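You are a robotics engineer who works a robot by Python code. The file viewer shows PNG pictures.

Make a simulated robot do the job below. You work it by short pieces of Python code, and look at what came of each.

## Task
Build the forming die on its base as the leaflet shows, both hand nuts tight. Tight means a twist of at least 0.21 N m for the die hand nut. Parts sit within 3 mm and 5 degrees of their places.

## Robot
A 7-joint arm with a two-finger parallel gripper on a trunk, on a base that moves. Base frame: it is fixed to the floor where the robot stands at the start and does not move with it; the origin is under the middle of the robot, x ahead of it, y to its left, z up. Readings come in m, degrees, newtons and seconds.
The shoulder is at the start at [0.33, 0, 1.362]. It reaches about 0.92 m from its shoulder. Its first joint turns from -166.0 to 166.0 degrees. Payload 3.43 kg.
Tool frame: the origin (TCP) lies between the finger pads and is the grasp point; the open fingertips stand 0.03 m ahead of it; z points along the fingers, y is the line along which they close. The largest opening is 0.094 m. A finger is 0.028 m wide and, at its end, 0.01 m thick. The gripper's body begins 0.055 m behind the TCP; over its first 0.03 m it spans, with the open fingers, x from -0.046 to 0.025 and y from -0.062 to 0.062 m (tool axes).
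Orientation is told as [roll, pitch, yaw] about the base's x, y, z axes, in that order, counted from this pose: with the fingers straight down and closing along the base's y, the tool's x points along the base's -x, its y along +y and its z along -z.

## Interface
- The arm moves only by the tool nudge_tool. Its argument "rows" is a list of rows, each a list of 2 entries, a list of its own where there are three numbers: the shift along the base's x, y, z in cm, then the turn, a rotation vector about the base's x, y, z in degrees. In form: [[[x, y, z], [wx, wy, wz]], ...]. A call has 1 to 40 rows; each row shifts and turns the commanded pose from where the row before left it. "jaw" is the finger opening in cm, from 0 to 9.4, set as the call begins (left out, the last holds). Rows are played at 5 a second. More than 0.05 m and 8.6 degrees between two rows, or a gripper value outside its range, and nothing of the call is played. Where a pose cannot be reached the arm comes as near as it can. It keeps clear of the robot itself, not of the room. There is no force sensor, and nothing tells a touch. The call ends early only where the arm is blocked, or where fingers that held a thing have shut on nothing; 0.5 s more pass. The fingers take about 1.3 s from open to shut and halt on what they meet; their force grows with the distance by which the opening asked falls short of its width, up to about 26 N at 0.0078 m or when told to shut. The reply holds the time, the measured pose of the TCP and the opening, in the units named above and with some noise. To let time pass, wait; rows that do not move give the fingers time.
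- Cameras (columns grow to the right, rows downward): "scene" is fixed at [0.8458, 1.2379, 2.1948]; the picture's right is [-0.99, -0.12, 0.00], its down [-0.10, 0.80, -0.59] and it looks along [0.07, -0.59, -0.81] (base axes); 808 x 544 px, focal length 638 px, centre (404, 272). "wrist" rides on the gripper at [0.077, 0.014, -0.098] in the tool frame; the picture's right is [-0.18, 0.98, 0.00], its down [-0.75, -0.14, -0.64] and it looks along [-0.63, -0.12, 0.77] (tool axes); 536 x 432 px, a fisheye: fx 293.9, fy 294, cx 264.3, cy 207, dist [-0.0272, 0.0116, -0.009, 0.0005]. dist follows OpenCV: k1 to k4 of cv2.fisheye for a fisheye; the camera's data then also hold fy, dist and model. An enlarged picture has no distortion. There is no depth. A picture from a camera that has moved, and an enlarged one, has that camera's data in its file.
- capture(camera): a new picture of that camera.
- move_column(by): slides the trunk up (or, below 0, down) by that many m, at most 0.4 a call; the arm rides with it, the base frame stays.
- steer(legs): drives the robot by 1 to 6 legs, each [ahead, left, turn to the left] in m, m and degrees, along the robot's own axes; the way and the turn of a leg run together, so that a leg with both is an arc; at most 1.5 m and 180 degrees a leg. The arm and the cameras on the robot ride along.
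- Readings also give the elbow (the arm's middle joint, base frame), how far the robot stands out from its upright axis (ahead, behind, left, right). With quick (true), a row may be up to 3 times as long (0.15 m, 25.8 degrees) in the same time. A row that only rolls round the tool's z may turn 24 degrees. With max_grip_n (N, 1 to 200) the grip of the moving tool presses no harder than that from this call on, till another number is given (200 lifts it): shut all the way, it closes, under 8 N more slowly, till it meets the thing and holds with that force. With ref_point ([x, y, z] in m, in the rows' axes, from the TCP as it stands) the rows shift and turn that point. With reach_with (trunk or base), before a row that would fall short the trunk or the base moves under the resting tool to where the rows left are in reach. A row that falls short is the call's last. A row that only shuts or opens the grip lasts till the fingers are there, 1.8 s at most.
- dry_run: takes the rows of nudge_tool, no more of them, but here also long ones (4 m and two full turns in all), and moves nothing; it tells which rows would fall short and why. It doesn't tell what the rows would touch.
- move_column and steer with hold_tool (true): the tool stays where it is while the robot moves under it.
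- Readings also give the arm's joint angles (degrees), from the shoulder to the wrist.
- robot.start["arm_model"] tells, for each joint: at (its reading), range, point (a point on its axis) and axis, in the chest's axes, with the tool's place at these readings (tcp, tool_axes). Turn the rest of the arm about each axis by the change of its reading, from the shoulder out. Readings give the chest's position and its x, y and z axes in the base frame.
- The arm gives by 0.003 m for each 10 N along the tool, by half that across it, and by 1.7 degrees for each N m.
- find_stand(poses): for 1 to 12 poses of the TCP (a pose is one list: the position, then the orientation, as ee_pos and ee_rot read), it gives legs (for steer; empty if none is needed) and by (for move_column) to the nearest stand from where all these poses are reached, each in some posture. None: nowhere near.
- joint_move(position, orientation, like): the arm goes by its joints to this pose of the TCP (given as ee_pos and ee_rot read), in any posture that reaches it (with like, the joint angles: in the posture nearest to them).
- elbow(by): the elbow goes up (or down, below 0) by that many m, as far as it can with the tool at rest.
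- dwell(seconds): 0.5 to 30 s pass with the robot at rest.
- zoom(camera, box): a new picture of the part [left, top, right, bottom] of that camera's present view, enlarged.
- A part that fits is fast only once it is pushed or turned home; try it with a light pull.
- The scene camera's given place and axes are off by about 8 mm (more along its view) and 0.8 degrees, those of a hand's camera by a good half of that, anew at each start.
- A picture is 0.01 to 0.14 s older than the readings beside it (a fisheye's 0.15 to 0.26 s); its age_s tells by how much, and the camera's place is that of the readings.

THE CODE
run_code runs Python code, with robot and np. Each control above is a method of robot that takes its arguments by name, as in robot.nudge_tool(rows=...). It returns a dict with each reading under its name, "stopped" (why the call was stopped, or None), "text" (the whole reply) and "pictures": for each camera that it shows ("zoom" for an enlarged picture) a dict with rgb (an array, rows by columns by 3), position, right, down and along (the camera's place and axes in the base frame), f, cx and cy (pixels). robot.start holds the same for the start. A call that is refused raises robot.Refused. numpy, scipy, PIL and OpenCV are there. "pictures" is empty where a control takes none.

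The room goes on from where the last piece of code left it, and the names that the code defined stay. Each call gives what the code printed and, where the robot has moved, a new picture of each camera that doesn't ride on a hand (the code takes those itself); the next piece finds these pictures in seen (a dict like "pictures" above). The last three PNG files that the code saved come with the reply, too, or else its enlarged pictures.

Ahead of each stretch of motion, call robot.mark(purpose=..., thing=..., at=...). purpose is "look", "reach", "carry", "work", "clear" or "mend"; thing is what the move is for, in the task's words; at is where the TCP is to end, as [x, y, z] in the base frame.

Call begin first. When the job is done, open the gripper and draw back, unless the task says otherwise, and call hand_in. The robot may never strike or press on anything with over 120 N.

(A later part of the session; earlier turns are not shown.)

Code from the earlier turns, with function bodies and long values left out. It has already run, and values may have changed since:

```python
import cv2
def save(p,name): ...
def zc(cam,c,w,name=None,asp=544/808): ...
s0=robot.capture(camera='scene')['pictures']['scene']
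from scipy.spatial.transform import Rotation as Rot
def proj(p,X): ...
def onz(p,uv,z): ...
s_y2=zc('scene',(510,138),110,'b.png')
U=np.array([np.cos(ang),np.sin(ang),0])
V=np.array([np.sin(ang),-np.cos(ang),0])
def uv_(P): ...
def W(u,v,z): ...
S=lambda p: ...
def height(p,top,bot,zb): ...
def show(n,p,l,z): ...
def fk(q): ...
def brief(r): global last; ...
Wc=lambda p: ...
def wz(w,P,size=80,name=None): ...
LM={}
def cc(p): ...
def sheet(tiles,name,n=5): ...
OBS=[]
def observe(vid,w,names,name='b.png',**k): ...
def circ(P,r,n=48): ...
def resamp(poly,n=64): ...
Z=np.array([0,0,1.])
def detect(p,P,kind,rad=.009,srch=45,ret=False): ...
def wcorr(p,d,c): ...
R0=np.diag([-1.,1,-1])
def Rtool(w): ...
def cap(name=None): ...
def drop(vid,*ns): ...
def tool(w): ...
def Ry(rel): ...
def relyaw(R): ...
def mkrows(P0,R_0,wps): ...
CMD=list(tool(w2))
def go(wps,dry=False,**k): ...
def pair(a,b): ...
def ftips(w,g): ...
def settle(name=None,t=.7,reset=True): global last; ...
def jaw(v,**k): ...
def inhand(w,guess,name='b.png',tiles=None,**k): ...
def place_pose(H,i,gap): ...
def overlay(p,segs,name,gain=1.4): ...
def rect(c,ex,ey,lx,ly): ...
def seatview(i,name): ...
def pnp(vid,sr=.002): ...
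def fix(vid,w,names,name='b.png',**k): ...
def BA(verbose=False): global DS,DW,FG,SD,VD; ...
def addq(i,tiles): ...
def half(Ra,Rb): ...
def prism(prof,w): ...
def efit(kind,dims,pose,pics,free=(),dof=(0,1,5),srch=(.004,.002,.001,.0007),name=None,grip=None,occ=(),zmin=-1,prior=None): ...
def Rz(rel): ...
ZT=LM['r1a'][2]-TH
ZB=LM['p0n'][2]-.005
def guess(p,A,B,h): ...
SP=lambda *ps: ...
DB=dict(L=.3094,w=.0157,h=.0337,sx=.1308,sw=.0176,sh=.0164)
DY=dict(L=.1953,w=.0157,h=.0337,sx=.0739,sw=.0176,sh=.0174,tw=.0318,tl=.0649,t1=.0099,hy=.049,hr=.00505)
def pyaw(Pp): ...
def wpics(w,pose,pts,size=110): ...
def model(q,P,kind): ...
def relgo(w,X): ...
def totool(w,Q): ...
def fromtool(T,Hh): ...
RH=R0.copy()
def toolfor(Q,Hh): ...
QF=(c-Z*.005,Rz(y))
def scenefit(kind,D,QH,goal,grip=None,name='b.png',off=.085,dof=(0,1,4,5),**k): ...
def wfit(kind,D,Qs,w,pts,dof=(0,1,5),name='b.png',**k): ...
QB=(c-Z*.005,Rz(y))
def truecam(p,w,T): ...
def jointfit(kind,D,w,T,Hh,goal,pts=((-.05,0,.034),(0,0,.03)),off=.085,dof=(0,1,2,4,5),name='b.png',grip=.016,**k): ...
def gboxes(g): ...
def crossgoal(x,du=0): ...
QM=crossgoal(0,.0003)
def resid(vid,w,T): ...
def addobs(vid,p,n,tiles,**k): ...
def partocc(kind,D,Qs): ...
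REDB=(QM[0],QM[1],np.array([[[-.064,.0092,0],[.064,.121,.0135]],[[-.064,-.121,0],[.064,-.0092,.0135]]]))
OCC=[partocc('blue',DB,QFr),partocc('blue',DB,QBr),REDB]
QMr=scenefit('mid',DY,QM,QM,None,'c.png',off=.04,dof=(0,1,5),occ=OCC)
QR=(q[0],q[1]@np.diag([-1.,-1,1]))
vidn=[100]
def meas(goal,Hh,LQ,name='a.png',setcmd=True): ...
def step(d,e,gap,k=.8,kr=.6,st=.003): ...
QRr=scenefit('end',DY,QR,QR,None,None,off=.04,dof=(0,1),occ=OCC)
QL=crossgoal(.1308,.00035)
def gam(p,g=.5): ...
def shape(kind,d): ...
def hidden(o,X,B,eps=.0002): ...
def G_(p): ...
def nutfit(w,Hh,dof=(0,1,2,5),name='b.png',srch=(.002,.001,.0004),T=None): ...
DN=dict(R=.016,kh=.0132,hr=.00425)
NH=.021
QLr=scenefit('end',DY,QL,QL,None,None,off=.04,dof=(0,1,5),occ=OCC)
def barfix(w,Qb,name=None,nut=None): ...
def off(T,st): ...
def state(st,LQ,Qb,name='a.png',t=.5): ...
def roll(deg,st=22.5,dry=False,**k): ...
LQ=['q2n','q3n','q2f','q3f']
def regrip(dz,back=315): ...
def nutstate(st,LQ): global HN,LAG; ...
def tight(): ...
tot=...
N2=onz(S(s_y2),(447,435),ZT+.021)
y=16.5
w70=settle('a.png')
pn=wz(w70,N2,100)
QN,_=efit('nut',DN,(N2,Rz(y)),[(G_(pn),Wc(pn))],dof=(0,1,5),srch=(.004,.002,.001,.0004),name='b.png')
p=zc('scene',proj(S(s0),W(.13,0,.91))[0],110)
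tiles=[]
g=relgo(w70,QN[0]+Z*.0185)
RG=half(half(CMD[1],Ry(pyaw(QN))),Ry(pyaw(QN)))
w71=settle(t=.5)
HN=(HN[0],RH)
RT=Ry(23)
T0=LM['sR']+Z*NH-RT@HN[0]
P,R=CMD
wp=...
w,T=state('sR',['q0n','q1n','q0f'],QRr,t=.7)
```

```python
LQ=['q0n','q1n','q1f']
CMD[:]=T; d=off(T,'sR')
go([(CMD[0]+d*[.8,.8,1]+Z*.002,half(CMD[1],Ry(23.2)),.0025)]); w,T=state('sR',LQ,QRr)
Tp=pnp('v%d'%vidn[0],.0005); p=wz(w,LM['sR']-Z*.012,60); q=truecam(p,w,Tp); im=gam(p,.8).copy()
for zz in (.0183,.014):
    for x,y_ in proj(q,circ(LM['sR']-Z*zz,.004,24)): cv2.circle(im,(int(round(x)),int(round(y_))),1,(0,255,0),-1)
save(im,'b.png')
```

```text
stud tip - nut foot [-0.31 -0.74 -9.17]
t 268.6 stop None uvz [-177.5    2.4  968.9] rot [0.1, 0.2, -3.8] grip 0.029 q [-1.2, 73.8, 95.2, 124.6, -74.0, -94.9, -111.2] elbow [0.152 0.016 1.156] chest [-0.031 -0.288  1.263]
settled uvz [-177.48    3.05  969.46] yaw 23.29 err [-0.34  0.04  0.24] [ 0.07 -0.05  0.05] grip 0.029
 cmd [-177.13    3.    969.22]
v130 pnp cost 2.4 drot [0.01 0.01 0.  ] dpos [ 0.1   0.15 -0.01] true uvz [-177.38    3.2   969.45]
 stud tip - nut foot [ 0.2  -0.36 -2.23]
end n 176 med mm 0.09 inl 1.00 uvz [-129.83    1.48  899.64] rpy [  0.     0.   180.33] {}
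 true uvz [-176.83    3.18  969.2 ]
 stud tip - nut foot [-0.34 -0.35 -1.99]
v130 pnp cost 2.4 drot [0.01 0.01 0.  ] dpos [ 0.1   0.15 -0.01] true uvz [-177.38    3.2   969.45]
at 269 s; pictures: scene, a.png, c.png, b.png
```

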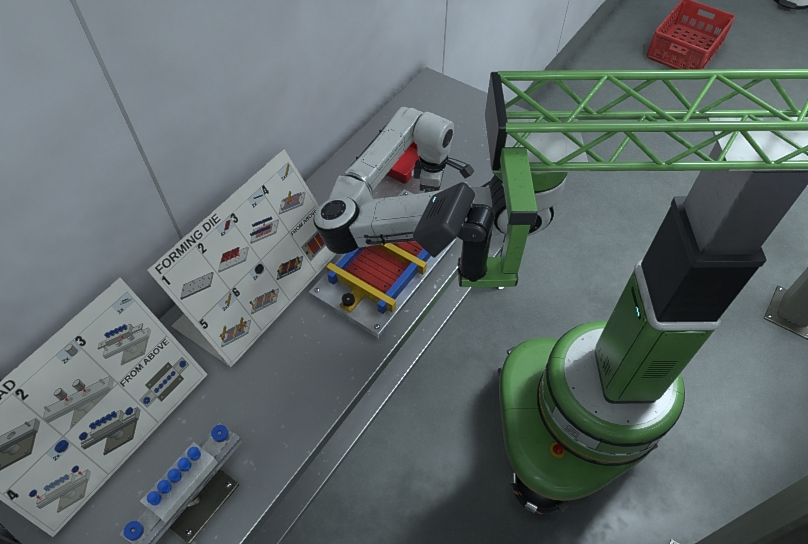

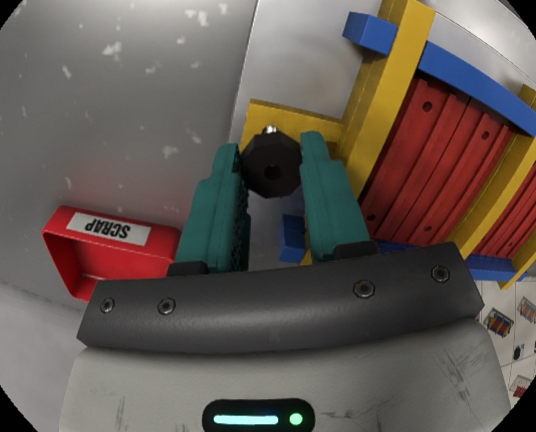

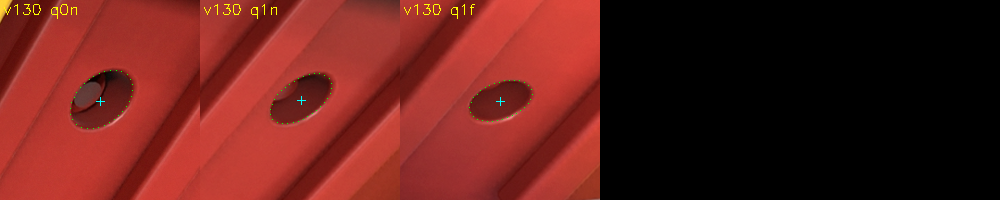

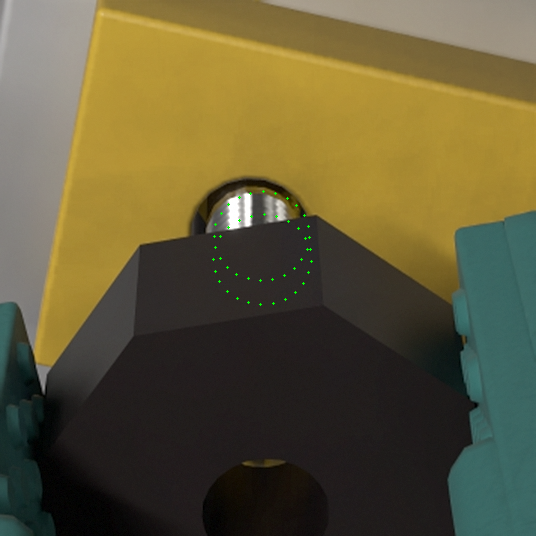

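```python
LM['sR']=LM['sR']-U*.0003
go([(CMD[0]-U*.00025-V*.0003-Z*.0015,CMD[1],.002),(CMD[0]-U*.00025-V*.0003-Z*.0065,CMD[1],.0018)]); w,T=state('sR',LQ,None); assert T[0][2]-CMD[0][2]<.0012
go([(CMD[0]-Z*.0118,CMD[1],.0024)]); w,T=nutstate('sR',LQ); print('press',T[0][2]-CMD[0][2]); assert .0018<T[0][2]-CMD[0][2]<.0042
robot.mark(purpose='work',thing='second die hand nut',at=(LM['sR']+Z*.0205).tolist())
roll(-270,dry=True); roll(-270); w,T=nutstate('sR',['q0n','q0f']); za=tool(w)[0][2]
c=LM['sR'].copy(); c[2]=CMD[0][2]+.005
go([(c,CMD[1],.0028)]); w,T=nutstate('sR',['q0n','q0f']); print('rise',tool(w)[0][2]-za)
```

```text
t 270.2 stop None uvz [-177.3    3.4  961.8] rot [0.0, 0.2, -3.8] grip 0.029 q [-1.3, 73.3, 96.0, 124.3, -73.0, -94.6, -110.9] elbow [0.15  0.017 1.152] chest [-0.031 -0.288  1.263]
settled uvz [-177.65    3.67  961.52] yaw 23.2 err [-0.27  0.96 -1.19] [ 0.12  0.04 -0.04] grip 0.029
 cmd [-177.38    2.7   962.72]
v131 pnp cost 3.0 drot [-0.01  0.01  0.03] dpos [-0.04 -0.54  0.84] true uvz [-177.68    3.13  962.37]
 stud tip - nut foot [ 0.15 -0.26  4.85]
t 271.9 stop None uvz [-178.3    1.9  954.6] rot [0.0, 0.2, -3.8] grip 0.029 q [-1.5, 72.5, 97.0, 123.9, -71.9, -94.1, -110.5] elbow [0.15  0.015 1.147] chest [-0.031 -0.288  1.264]
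settled uvz [-177.31    2.32  954.45] yaw 23.3 err [ 0.07 -0.38  3.53] [0.1  0.04 0.06] grip 0.029
 cmd [-177.38    2.7   950.92]
v132 pnp cost 0.9 drot [0.   0.   0.01] dpos [-0.47  0.91 -0.5 ] true uvz [-177.78    3.23  953.95]
 stud tip - nut foot [ 0.24 -0.37 13.27]
nut n 89 med mm 0.04 inl 1.00 uvz [-177.66    1.54  935.91] rpy [ 0.11  0.17 23.26] {}
nut in hand [ 0.8  -0.05 18.54] yaw -0.0
>> nut top uvz [-178.12    2.45  935.41] gap to tab 5.04 grip 0.029 wrist lag 0.06 nut lag -0.04
press 0.003028914279231354
every row is in reach
t 275.2 stop None uvz [-176.3    1.2  952.1] rot [0.1, 0.2, 86.3] grip 0.029 q [6.2, 97.0, 113.4, 123.6, -82.8, -66.6, 152.2] elbow [0.121 0.051 1.293] chest [-0.031 -0.288  1.263]
settled uvz [-177.33    0.34  952.7 ] yaw 113.43 err [ 0.05 -2.36  1.78] [ 0.18 -0.02  0.19] grip 0.029
 cmd [-177.38    2.7   950.92]
v133 pnp cost 71.8 drot [-0.03  0.    0.03] dpos [ 9.58 -2.13 -5.32] true uvz [-167.76   -1.79  947.38]
 stud tip - nut foot [-9.35  3.53 19.86]
nut n 86 med mm 0.03 inl 1.00 uvz [-178.13    0.65  934.26] rpy [  0.2    0.04 113.35] {}
nut in hand [ 0.85 -0.03 18.44] yaw -0.1
>> nut top uvz [-168.56   -1.47  928.94] gap to tab -1.43 grip 0.029 wrist lag 0.19 nut lag -0.08
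t 276.3 stop None uvz [-176.5    1.2  952.1] rot [0.1, 0.1, 86.3] grip 0.029 q [6.3, 96.9, 113.3, 123.6, -82.8, -66.7, 152.2] elbow [0.121 0.049 1.296] chest [-0.029 -0.287  1.261]
settled uvz [-177.3     0.36  952.7 ] yaw 113.44 err [ 0.6  -1.64 -3.22] [0.2  0.05 0.2 ] grip 0.029
 cmd [-177.9     2.    955.92]
v134 pnp cost 68.6 drot [-0.03  0.    0.03] dpos [ 9.63 -2.18 -5.51] true uvz [-167.67   -1.82  947.19]
 stud tip - nut foot [-9.43  3.56 19.95]
nut n 85 med mm 0.04 inl 1.00 uvz [-178.11    0.67  934.27] rpy [  0.19  -0.03 113.38] {}
nut in hand [ 0.87 -0.02 18.42] yaw -0.1
>> nut top uvz [-168.48   -1.5   928.77] gap to tab -1.60 grip 0.029 wrist lag 0.20 nut lag -0.06
rise -3.95592105306708e-06
at 277 s; pictures: scene, a.png, c.png, b.png
```

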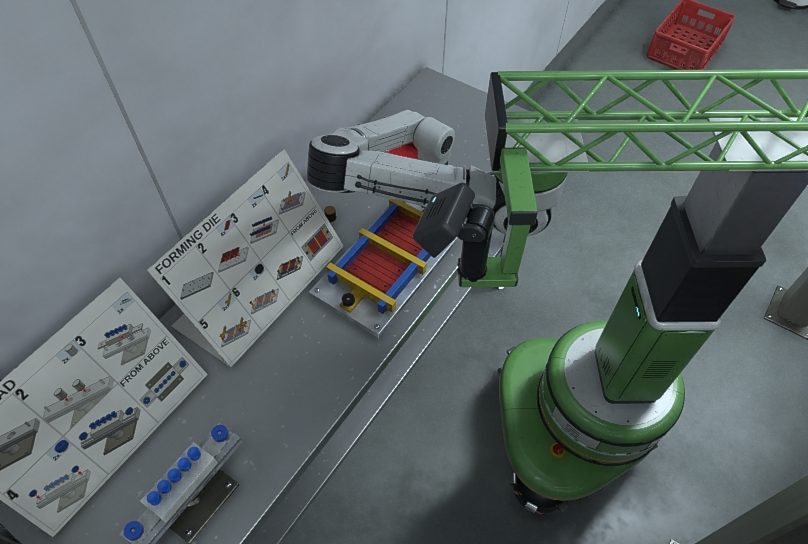

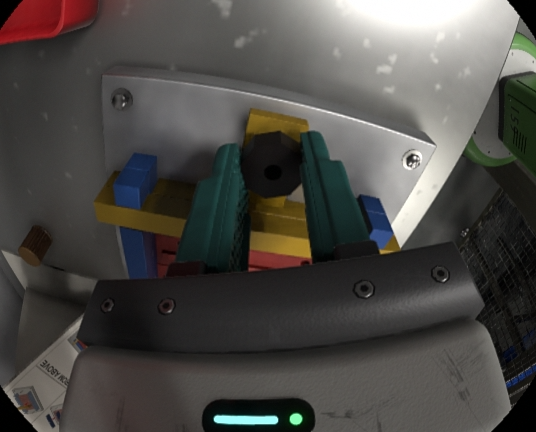

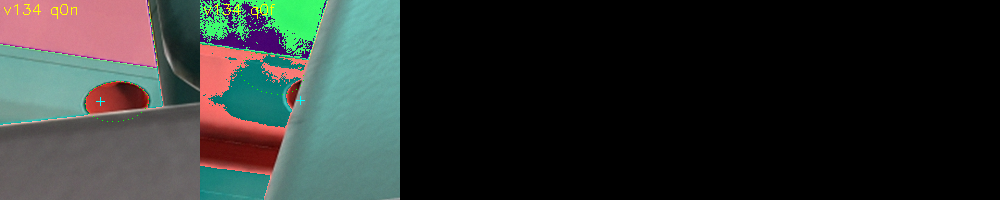

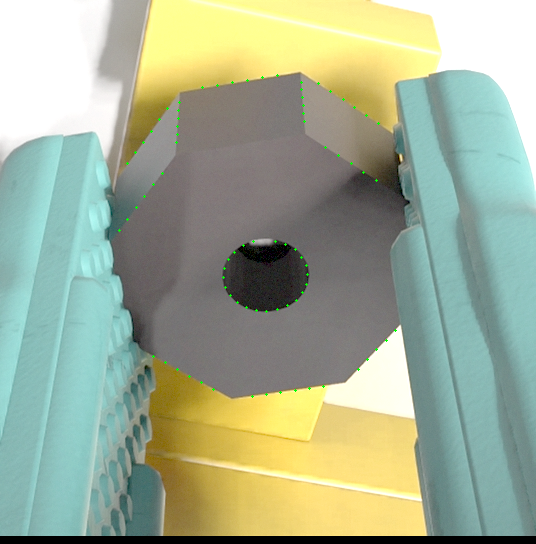

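```python
OBS[:]=[o for o in OBS if o[0] not in('v133','v134')]
def lagstate():
    global HN,LAG
    w=settle('a.png',t=.5); H_=nutfit(w,(HN[0],RH)); P,R=tool(w)
    LAG=(Rot.from_matrix(R@CMD[1].T).as_rotvec(degrees=True)[2],Rot.from_matrix(R0@H_[1]).as_rotvec(degrees=True)[2]); HN=(H_[0],RH)
    print('>> turned',tot,'gap to tab %.1f'%(((P+R@H_[0])[2]-NH-ZB-.010)*1e3),'grip',last['grip_width'],'wrist lag %.2f nut lag %.2f'%LAG); return w
go([(CMD[0]-Z*.0042,CMD[1],.005)]); roll(315,dry=True); tot=270
for k in range(3):
    regrip(-.0011 if k else 0); assert last['elbow'][2]>1.06 and last['grip_width']<.0294
    roll(-315); tot+=315; assert not last['stopped']; lagstate(); assert last['grip_width']<.0294
```

```text
t 277.2 stop None uvz [-176.5    1.2  952.1] rot [0.1, 0.1, 86.3] grip 0.029 q [6.3, 96.9, 113.3, 123.5, -82.8, -66.8, 152.2] elbow [0.121 0.049 1.296] chest [-0.029 -0.287  1.262]
every row is in reach
t 278.0 stop None uvz [-178.3    1.3  950.5] rot [0.1, 0.1, 86.3] grip 0.0385 q [6.5, 96.6, 113.5, 123.4, -82.5, -66.8, 152.1] elbow [0.119 0.054 1.29 ] chest [-0.029 -0.287  1.261]
t 281.2 stop None uvz [-176.4    2.5  951.6] rot [0.1, 0.1, 41.3] grip 0.0385 q [-2.7, 66.8, 94.0, 124.1, -68.6, -99.6, -153.2] elbow [0.153 0.003 1.112] chest [-0.029 -0.287  1.262]
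t 282.0 stop None uvz [-178.     2.3  950.2] rot [0.0, 0.1, 41.1] grip 0.029 q [-2.6, 66.8, 94.0, 124.2, -68.5, -99.6, -153.3] elbow [ 0.148 -0.     1.114] chest [-0.029 -0.287  1.262]
t 285.3 stop None uvz [-178.4    1.7  950.1] rot [0.1, 0.1, 86.3] grip 0.0289 q [6.5, 96.4, 113.6, 123.4, -82.2, -66.6, 152.2] elbow [0.119 0.053 1.291] chest [-0.029 -0.287  1.262]
settled uvz [-177.09    2.45  949.77] yaw 113.11 err [ 0.81  0.45 -1.95] [-0.07  0.09 -0.13] grip 0.0289
nut n 85 med mm 0.04 inl 1.00 uvz [-176.94    2.44  933.82] rpy [ -0.07   0.04 113.14] {}
nut in hand [-0.15 -0.03 15.94] yaw 0.0
>> turned 585 gap to tab 3.5 grip 0.0289 wrist lag -0.13 nut lag 0.03
t 286.6 stop None uvz [-178.6    1.7  951.7] rot [0.0, 0.1, 86.0] grip 0.0385 q [6.4, 96.6, 113.4, 123.4, -82.4, -66.7, 152.3] elbow [0.119 0.053 1.289] chest [-0.03  -0.288  1.262]
t 289.8 stop None uvz [-176.9    2.8  950.3] rot [0.0, 0.2, 41.1] grip 0.0385 q [-2.7, 67.1, 94.2, 124.1, -68.7, -99.2, -153.2] elbow [0.149 0.004 1.118] chest [-0.03  -0.288  1.262]
t 290.8 stop None uvz [-177.2    2.5  950.3] rot [0.0, 0.2, 41.1] grip 0.0289 q [-2.7, 67.1, 94.3, 124.2, -68.7, -99.2, -153.3] elbow [0.149 0.004 1.118] chest [-0.03  -0.288  1.262]
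t 294.1 stop None uvz [-177.1    1.3  949. ] rot [0.1, 0.1, 86.0] grip 0.0289 q [7.0, 97.4, 114.6, 123.4, -82.4, -65.3, 152.0] elbow [0.117 0.054 1.294] chest [-0.03  -0.288  1.262]
settled uvz [-176.8     2.29  949.25] yaw 113.0 err [ 1.1   0.29 -1.37] [-0.1   0.09 -0.24] grip 0.0289
nut n 90 med mm 0.03 inl 1.00 uvz [-176.99    2.44  932.78] rpy [ -0.1    0.06 112.99] {}
nut in hand [ 0.21 -0.03 16.47] yaw -0.0
>> turned 900 gap to tab 2.4 grip 0.0289 wrist lag -0.24 nut lag -0.02
t 295.3 stop None uvz [-177.1    2.8  948.9] rot [0.1, 0.1, 86.0] grip 0.0389 q [6.9, 97.4, 114.5, 123.3, -82.5, -65.4, 152.1] elbow [0.12  0.055 1.297] chest [-0.03  -0.287  1.263]
t 298.7 stop None uvz [-178.7    2.3  949.8] rot [0.0, 0.1, 41.1] grip 0.0389 q [-2.5, 68.2, 95.1, 124.0, -69.1, -97.9, -153.7] elbow [0.151 0.006 1.124] chest [-0.03  -0.288  1.262]
t 299.7 stop None uvz [-178.2    1.2  949. ] rot [0.0, 0.1, 41.1] grip 0.0291 q [-2.4, 68.2, 95.1, 124.0, -69.1, -98.0, -153.9] elbow [0.152 0.009 1.119] chest [-0.03  -0.288  1.262]
t 303.1 stop None uvz [-178.8    0.3  947.9] rot [0.1, 0.1, 85.9] grip 0.0291 q [7.3, 97.8, 114.9, 123.3, -82.6, -64.8, 152.0] elbow [0.113 0.052 1.297] chest [-0.03  -0.288  1.262]
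settled uvz [-178.54    1.76  948.08] yaw 113.07 err [-0.64 -0.24 -1.43] [-0.02  0.02 -0.17] grip 0.0291
nut n 90 med mm 0.03 inl 1.00 uvz [-178.38    1.73  931.62] rpy [ -0.     0.09 113.  ] {}
nut in hand [-0.19 -0.03 16.47] yaw -0.1
>> turned 1215 gap to tab 1.2 grip 0.0291 wrist lag -0.17 nut lag -0.08
at 304 s; pictures: scene, a.png, b.png
```

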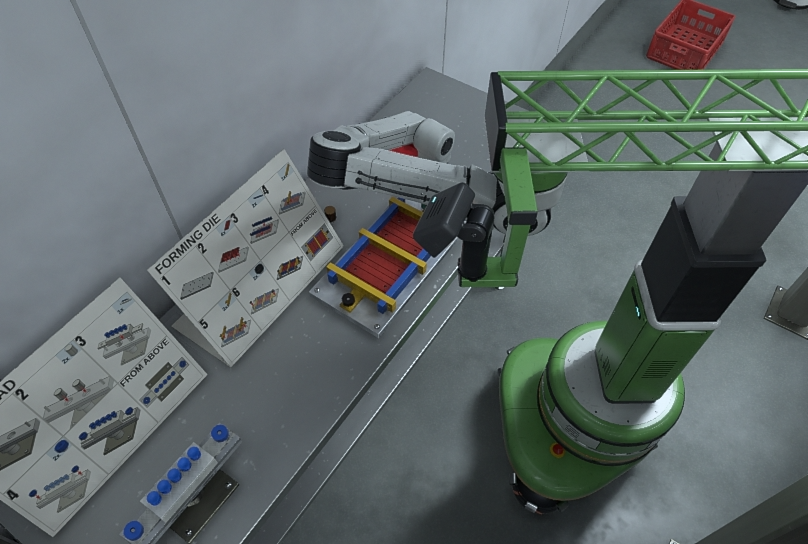

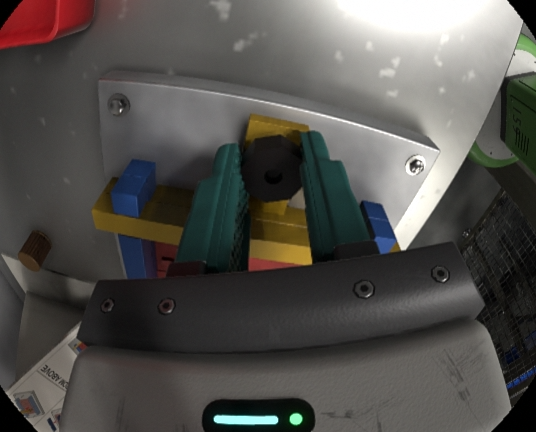

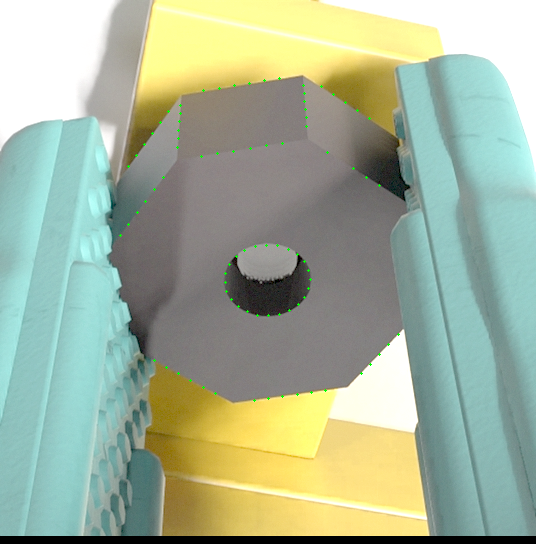

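```python
regrip(-.0015); roll(-180); tot+=180; lagstate(); base=LAG
for a in (45,22.5,11.25,11.25,11.25,11.25,11.25,11.25):
    if LAG[1]>4 or LAG[0]-base[0]>.7: break
    roll(-a); tot+=a; lagstate()
```

```text
t 304.5 stop None uvz [-178.     1.3  949.2] rot [0.1, 0.1, 85.9] grip 0.0389 q [7.2, 97.9, 114.9, 123.3, -82.7, -64.8, 152.0] elbow [0.113 0.055 1.295] chest [-0.03  -0.287  1.262]
t 307.9 stop None uvz [-177.6    2.5  946.3] rot [0.2, 0.1, 41.3] grip 0.0389 q [-2.6, 68.1, 95.4, 124.0, -69.0, -97.7, -153.9] elbow [0.158 0.005 1.121] chest [-0.03  -0.287  1.262]
t 308.9 stop None uvz [-177.7    2.5  946.4] rot [0.0, 0.2, 40.9] grip 0.0291 q [-2.6, 68.2, 95.4, 124.0, -69.0, -97.6, -153.5] elbow [0.158 0.005 1.121] chest [-0.03  -0.287  1.262]
t 311.0 stop None uvz [-177.8    0.9  945.8] rot [0.0, 0.2, -139.3] grip 0.0291 q [3.8, 89.2, 108.8, 123.3, -78.6, -75.0, 18.7] elbow [0.138 0.047 1.242] chest [-0.03  -0.288  1.262]
settled uvz [-178.6     1.51  946.01] yaw -111.96 err [-0.7  -0.49 -2.  ] [ 0.05 -0.01 -0.2 ] grip 0.0291
nut n 90 med mm 0.05 inl 0.99 uvz [-178.16    1.68  930.27] rpy [  -0.02    0.07 -111.93] {}
nut in hand [ 0.46 -0.01 15.74] yaw 0.0
>> turned 1395 gap to tab -0.1 grip 0.0291 wrist lag -0.20 nut lag 0.04
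t 312.3 stop None uvz [-177.6    0.7  945.7] rot [0.0, 0.3, 176.1] grip 0.0291 q [5.0, 92.3, 111.0, 123.4, -79.8, -71.3, 62.7] elbow [0.129 0.052 1.265] chest [-0.03  -0.287  1.262]
settled uvz [-178.41    2.11  945.89] yaw 203.08 err [-0.51  0.11 -2.13] [ 0.03  0.07 -0.16] grip 0.0291
nut n 89 med mm 0.03 inl 1.00 uvz [-178.2     2.48  930.09] rpy [ -0.05   0.09 203.  ] {}
nut in hand [ 0.4  -0.03 15.8 ] yaw -0.1
>> turned 1440 gap to tab -0.3 grip 0.0291 wrist lag -0.16 nut lag -0.07
t 313.4 stop None uvz [-177.4    0.6  945.7] rot [0.0, 0.2, 154.3] grip 0.0291 q [5.7, 94.1, 112.2, 123.4, -80.7, -69.3, 84.2] elbow [0.126 0.054 1.273] chest [-0.03  -0.287  1.261]
settled uvz [-178.29    1.39  946.98] yaw 180.99 err [-0.39 -0.61 -1.03] [-0.06 -0.    0.25] grip 0.0291
nut n 89 med mm 0.04 inl 1.00 uvz [-178.28    1.8   931.09] rpy [  0.03   0.16 181.3 ] {}
nut in hand [ 0.36 -0.01 15.89] yaw 0.3
>> turned 1462.5 gap to tab 0.7 grip 0.0291 wrist lag 0.25 nut lag 0.31
t 314.4 stop None uvz [-177.4    0.9  945.7] rot [0.0, 0.0, 143.4] grip 0.0292 q [5.8, 94.5, 112.5, 123.4, -80.9, -68.8, 95.0] elbow [0.122 0.052 1.277] chest [-0.03  -0.287  1.261]
settled uvz [-178.76    2.15  946.71] yaw 169.89 err [-0.86  0.15 -1.3 ] [0.02 0.04 0.4 ] grip 0.0292
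nut n 91 med mm 0.02 inl 1.00 uvz [-178.74    2.28  930.8 ] rpy [ -0.01   0.07 171.36] {}
nut in hand [ 0.11 -0.03 15.91] yaw 1.5
>> turned 1473.75 gap to tab 0.4 grip 0.0292 wrist lag 0.40 nut lag 1.47
t 315.5 stop None uvz [-178.6    2.2  947.1] rot [0.0, 0.3, 131.9] grip 0.0302 q [6.3, 95.6, 113.4, 123.3, -81.4, -67.4, 106.3] elbow [0.119 0.052 1.283] chest [-0.03  -0.287  1.261]
settled uvz [-178.9     2.53  946.84] yaw 158.56 err [-1.    0.53 -1.18] [-0.08  0.09  0.32] grip 0.0302
nut n 93 med mm 0.03 inl 1.00 uvz [-178.73    2.19  930.89] rpy [ -0.06   0.14 166.74] {}
nut in hand [-0.41 -0.02 15.95] yaw 8.2
>> turned 1485.0 gap to tab 0.5 grip 0.0302 wrist lag 0.32 nut lag 8.18
at 316 s; pictures: scene, a.png, b.png
```

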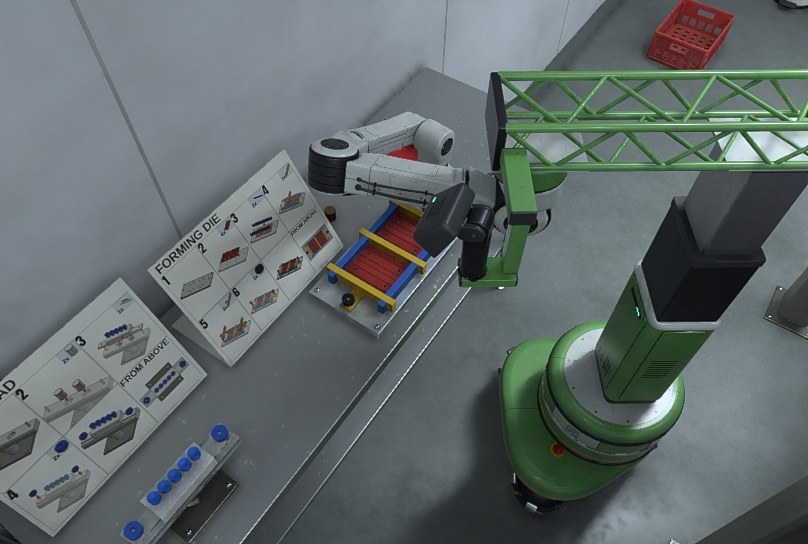

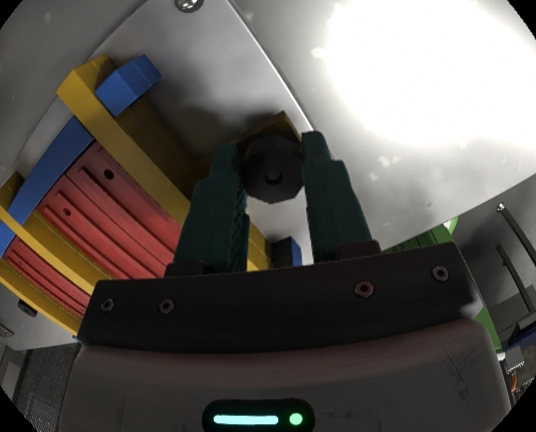

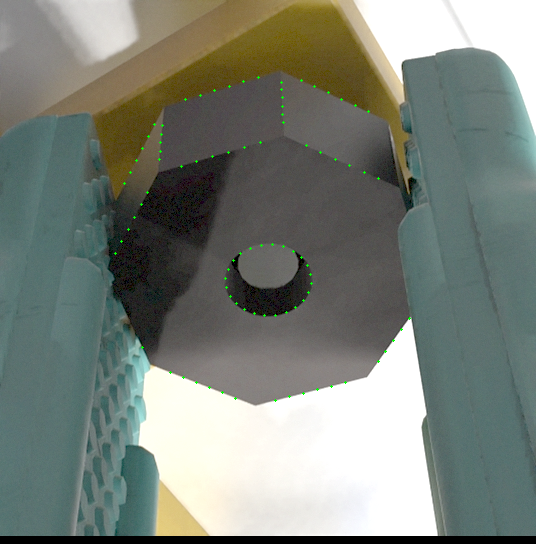

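```python
P,R=CMD; E_=P+Z*.15-U*.06
robot.mark(purpose='clear',thing='second die hand nut',at=E_.tolist()); jaw(4.3)
go([(P+Z*.02,R,.01),(P+Z*.04,R,.02)])
wp=[(E_,R,.032)]; go(wp,dry=True); go(wp,jaw=9.4); wf=settle('a.png',t=1.0)
p=zc('scene',(390,262),190); save(gam(p,.75),'b.png')
tiles=[]
for i in range(4): addq(i,tiles)
YO=[partocc('mid',DY,QMr),partocc('end',DY,QLr),partocc('end',DY,QRr)]
for kind,D,Qs,oc in (('blue',DB,QF,YO),('blue',DB,QB,YO+[REDB]),('mid',DY,QM,OCC),('end',DY,QL,OCC),('end',DY,QR,OCC)): scenefit(kind,D,Qs,Qs,None,None,off=.05,dof=(0,1,5),occ=oc)
Xn=LM['sL'].copy(); Xn[2]=ZB+.031; p=zc('scene',proj(S(s0),Xn)[0],50); efit('nut',DN,(Xn,Rz(-79)),[(G_(p),S(p))],dof=(2,5),srch=(.0015,.0007))
Xn=LM['sR'].copy(); Xn[2]=ZB+.031; print('seated nut top',Xn[2]); p=wz(wf,Xn,150); save(gam(p,.7),'c.png'); efit('nut',DN,(Xn,Rz(166.7)),[(G_(p),Wc(p))],dof=(0,1,5),srch=(.002,.001,.0005));
```

```text
t 316.8 stop None uvz [-177.4    0.7  948.7] rot [0.0, 0.2, 131.0] grip 0.0431 q [6.3, 95.7, 113.3, 123.6, -81.4, -67.4, 107.0] elbow [0.12  0.054 1.283] chest [-0.03  -0.287  1.262]
t 318.2 stop None uvz [-177.5    1.5  987.3] rot [0.0, 0.2, 131.0] grip 0.0431 q [4.6, 99.1, 108.5, 125.3, -86.6, -69.7, 108.3] elbow [0.13  0.049 1.31 ] chest [-0.03  -0.287  1.261]
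4 every row is in reach
t 319.6 stop None uvz [-237.7    1.7 1098.5] rot [0.0, 0.2, 131.0] grip 0.0939 q [11.4, 107.8, 95.4, 120.6, -102.7, -76.5, 107.8] elbow [0.078 0.052 1.374] chest [-0.03  -0.288  1.263]
settled uvz [-237.88    2.26 1097.76] yaw 157.97 err [ 0.02  0.26 -0.26] [-0.18 -0.   -0.27] grip 0.0939
q0n [-0.32  2.43  0.  ]
q0f [-0.46 -0.51  0.  ]
q1n [-0.45 -0.04  0.  ]
q1f [-0.47 -0.04 -0.  ]
q2n [ 0.57 -0.32  0.  ]
q2f [ 0.52 -0.55  0.  ]
q3n [ 0.5  -0.14 -0.  ]
q3f [ 0.41 -0.28  0.  ]
blue n 293 med mm 0.07 inl 1.00 uvz [  0.99 -72.5  899.39] rpy [ 0.    0.   90.36] {}
start [  1.38 -72.59 899.39] 90.36 goal [  1.38 -72.59 899.39] 90.36
blue n 338 med mm 0.05 inl 0.99 uvz [  1.93  75.37 899.37] rpy [ 0.    0.   90.31] {}
start [  2.32  75.25 899.37] 90.35 goal [  2.32  75.25 899.37] 90.35
mid n 315 med mm 0.07 inl 0.99 uvz [  1.09   1.74 899.38] rpy [0.   0.   0.39] {}
start [  1.71   1.4  899.38] 0.34 goal [  1.71   1.4  899.38] 0.34
end n 527 med mm 0.10 inl 0.99 uvz [132.74   0.35 899.38] rpy [0.   0.   0.35] {}
start [132.57   0.75 899.38] 0.33 goal [132.57   0.75 899.38] 0.33
end n 180 med mm 0.09 inl 0.92 uvz [-129.3     1.56  899.38] rpy [  0.     0.   180.48] {}
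start [-129.28    2.37  899.38] 180.33 goal [-129.28    2.37  899.38] 180.33
nut n 117 med mm 0.09 inl 0.97 uvz [181.6   -0.09 930.49] rpy [  0.     0.   -79.38] {}
seated nut top 0.930369042937133
nut n 116 med mm 0.07 inl 0.97 uvz [-177.64    2.94  930.37] rpy [  0.     0.   166.82] {}
at 321 s; pictures: scene, a.png, b.png, c.png
```

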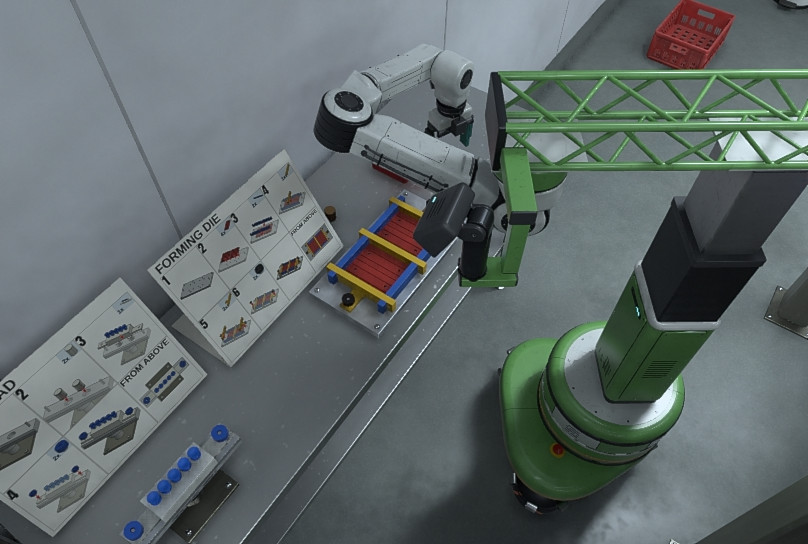

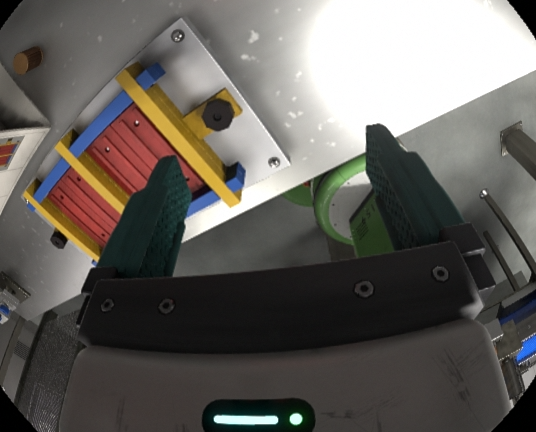

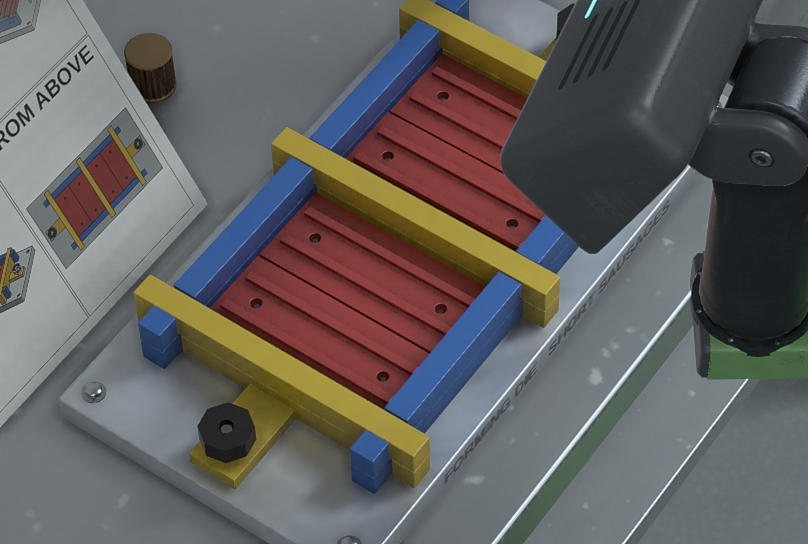

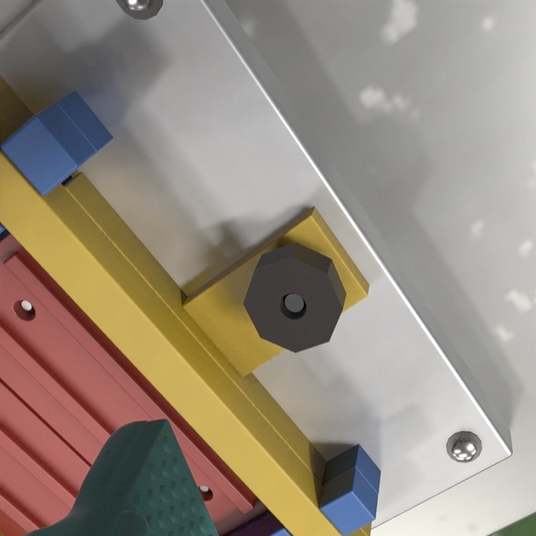

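Request:
hand_in()

```text
Handed in.
```

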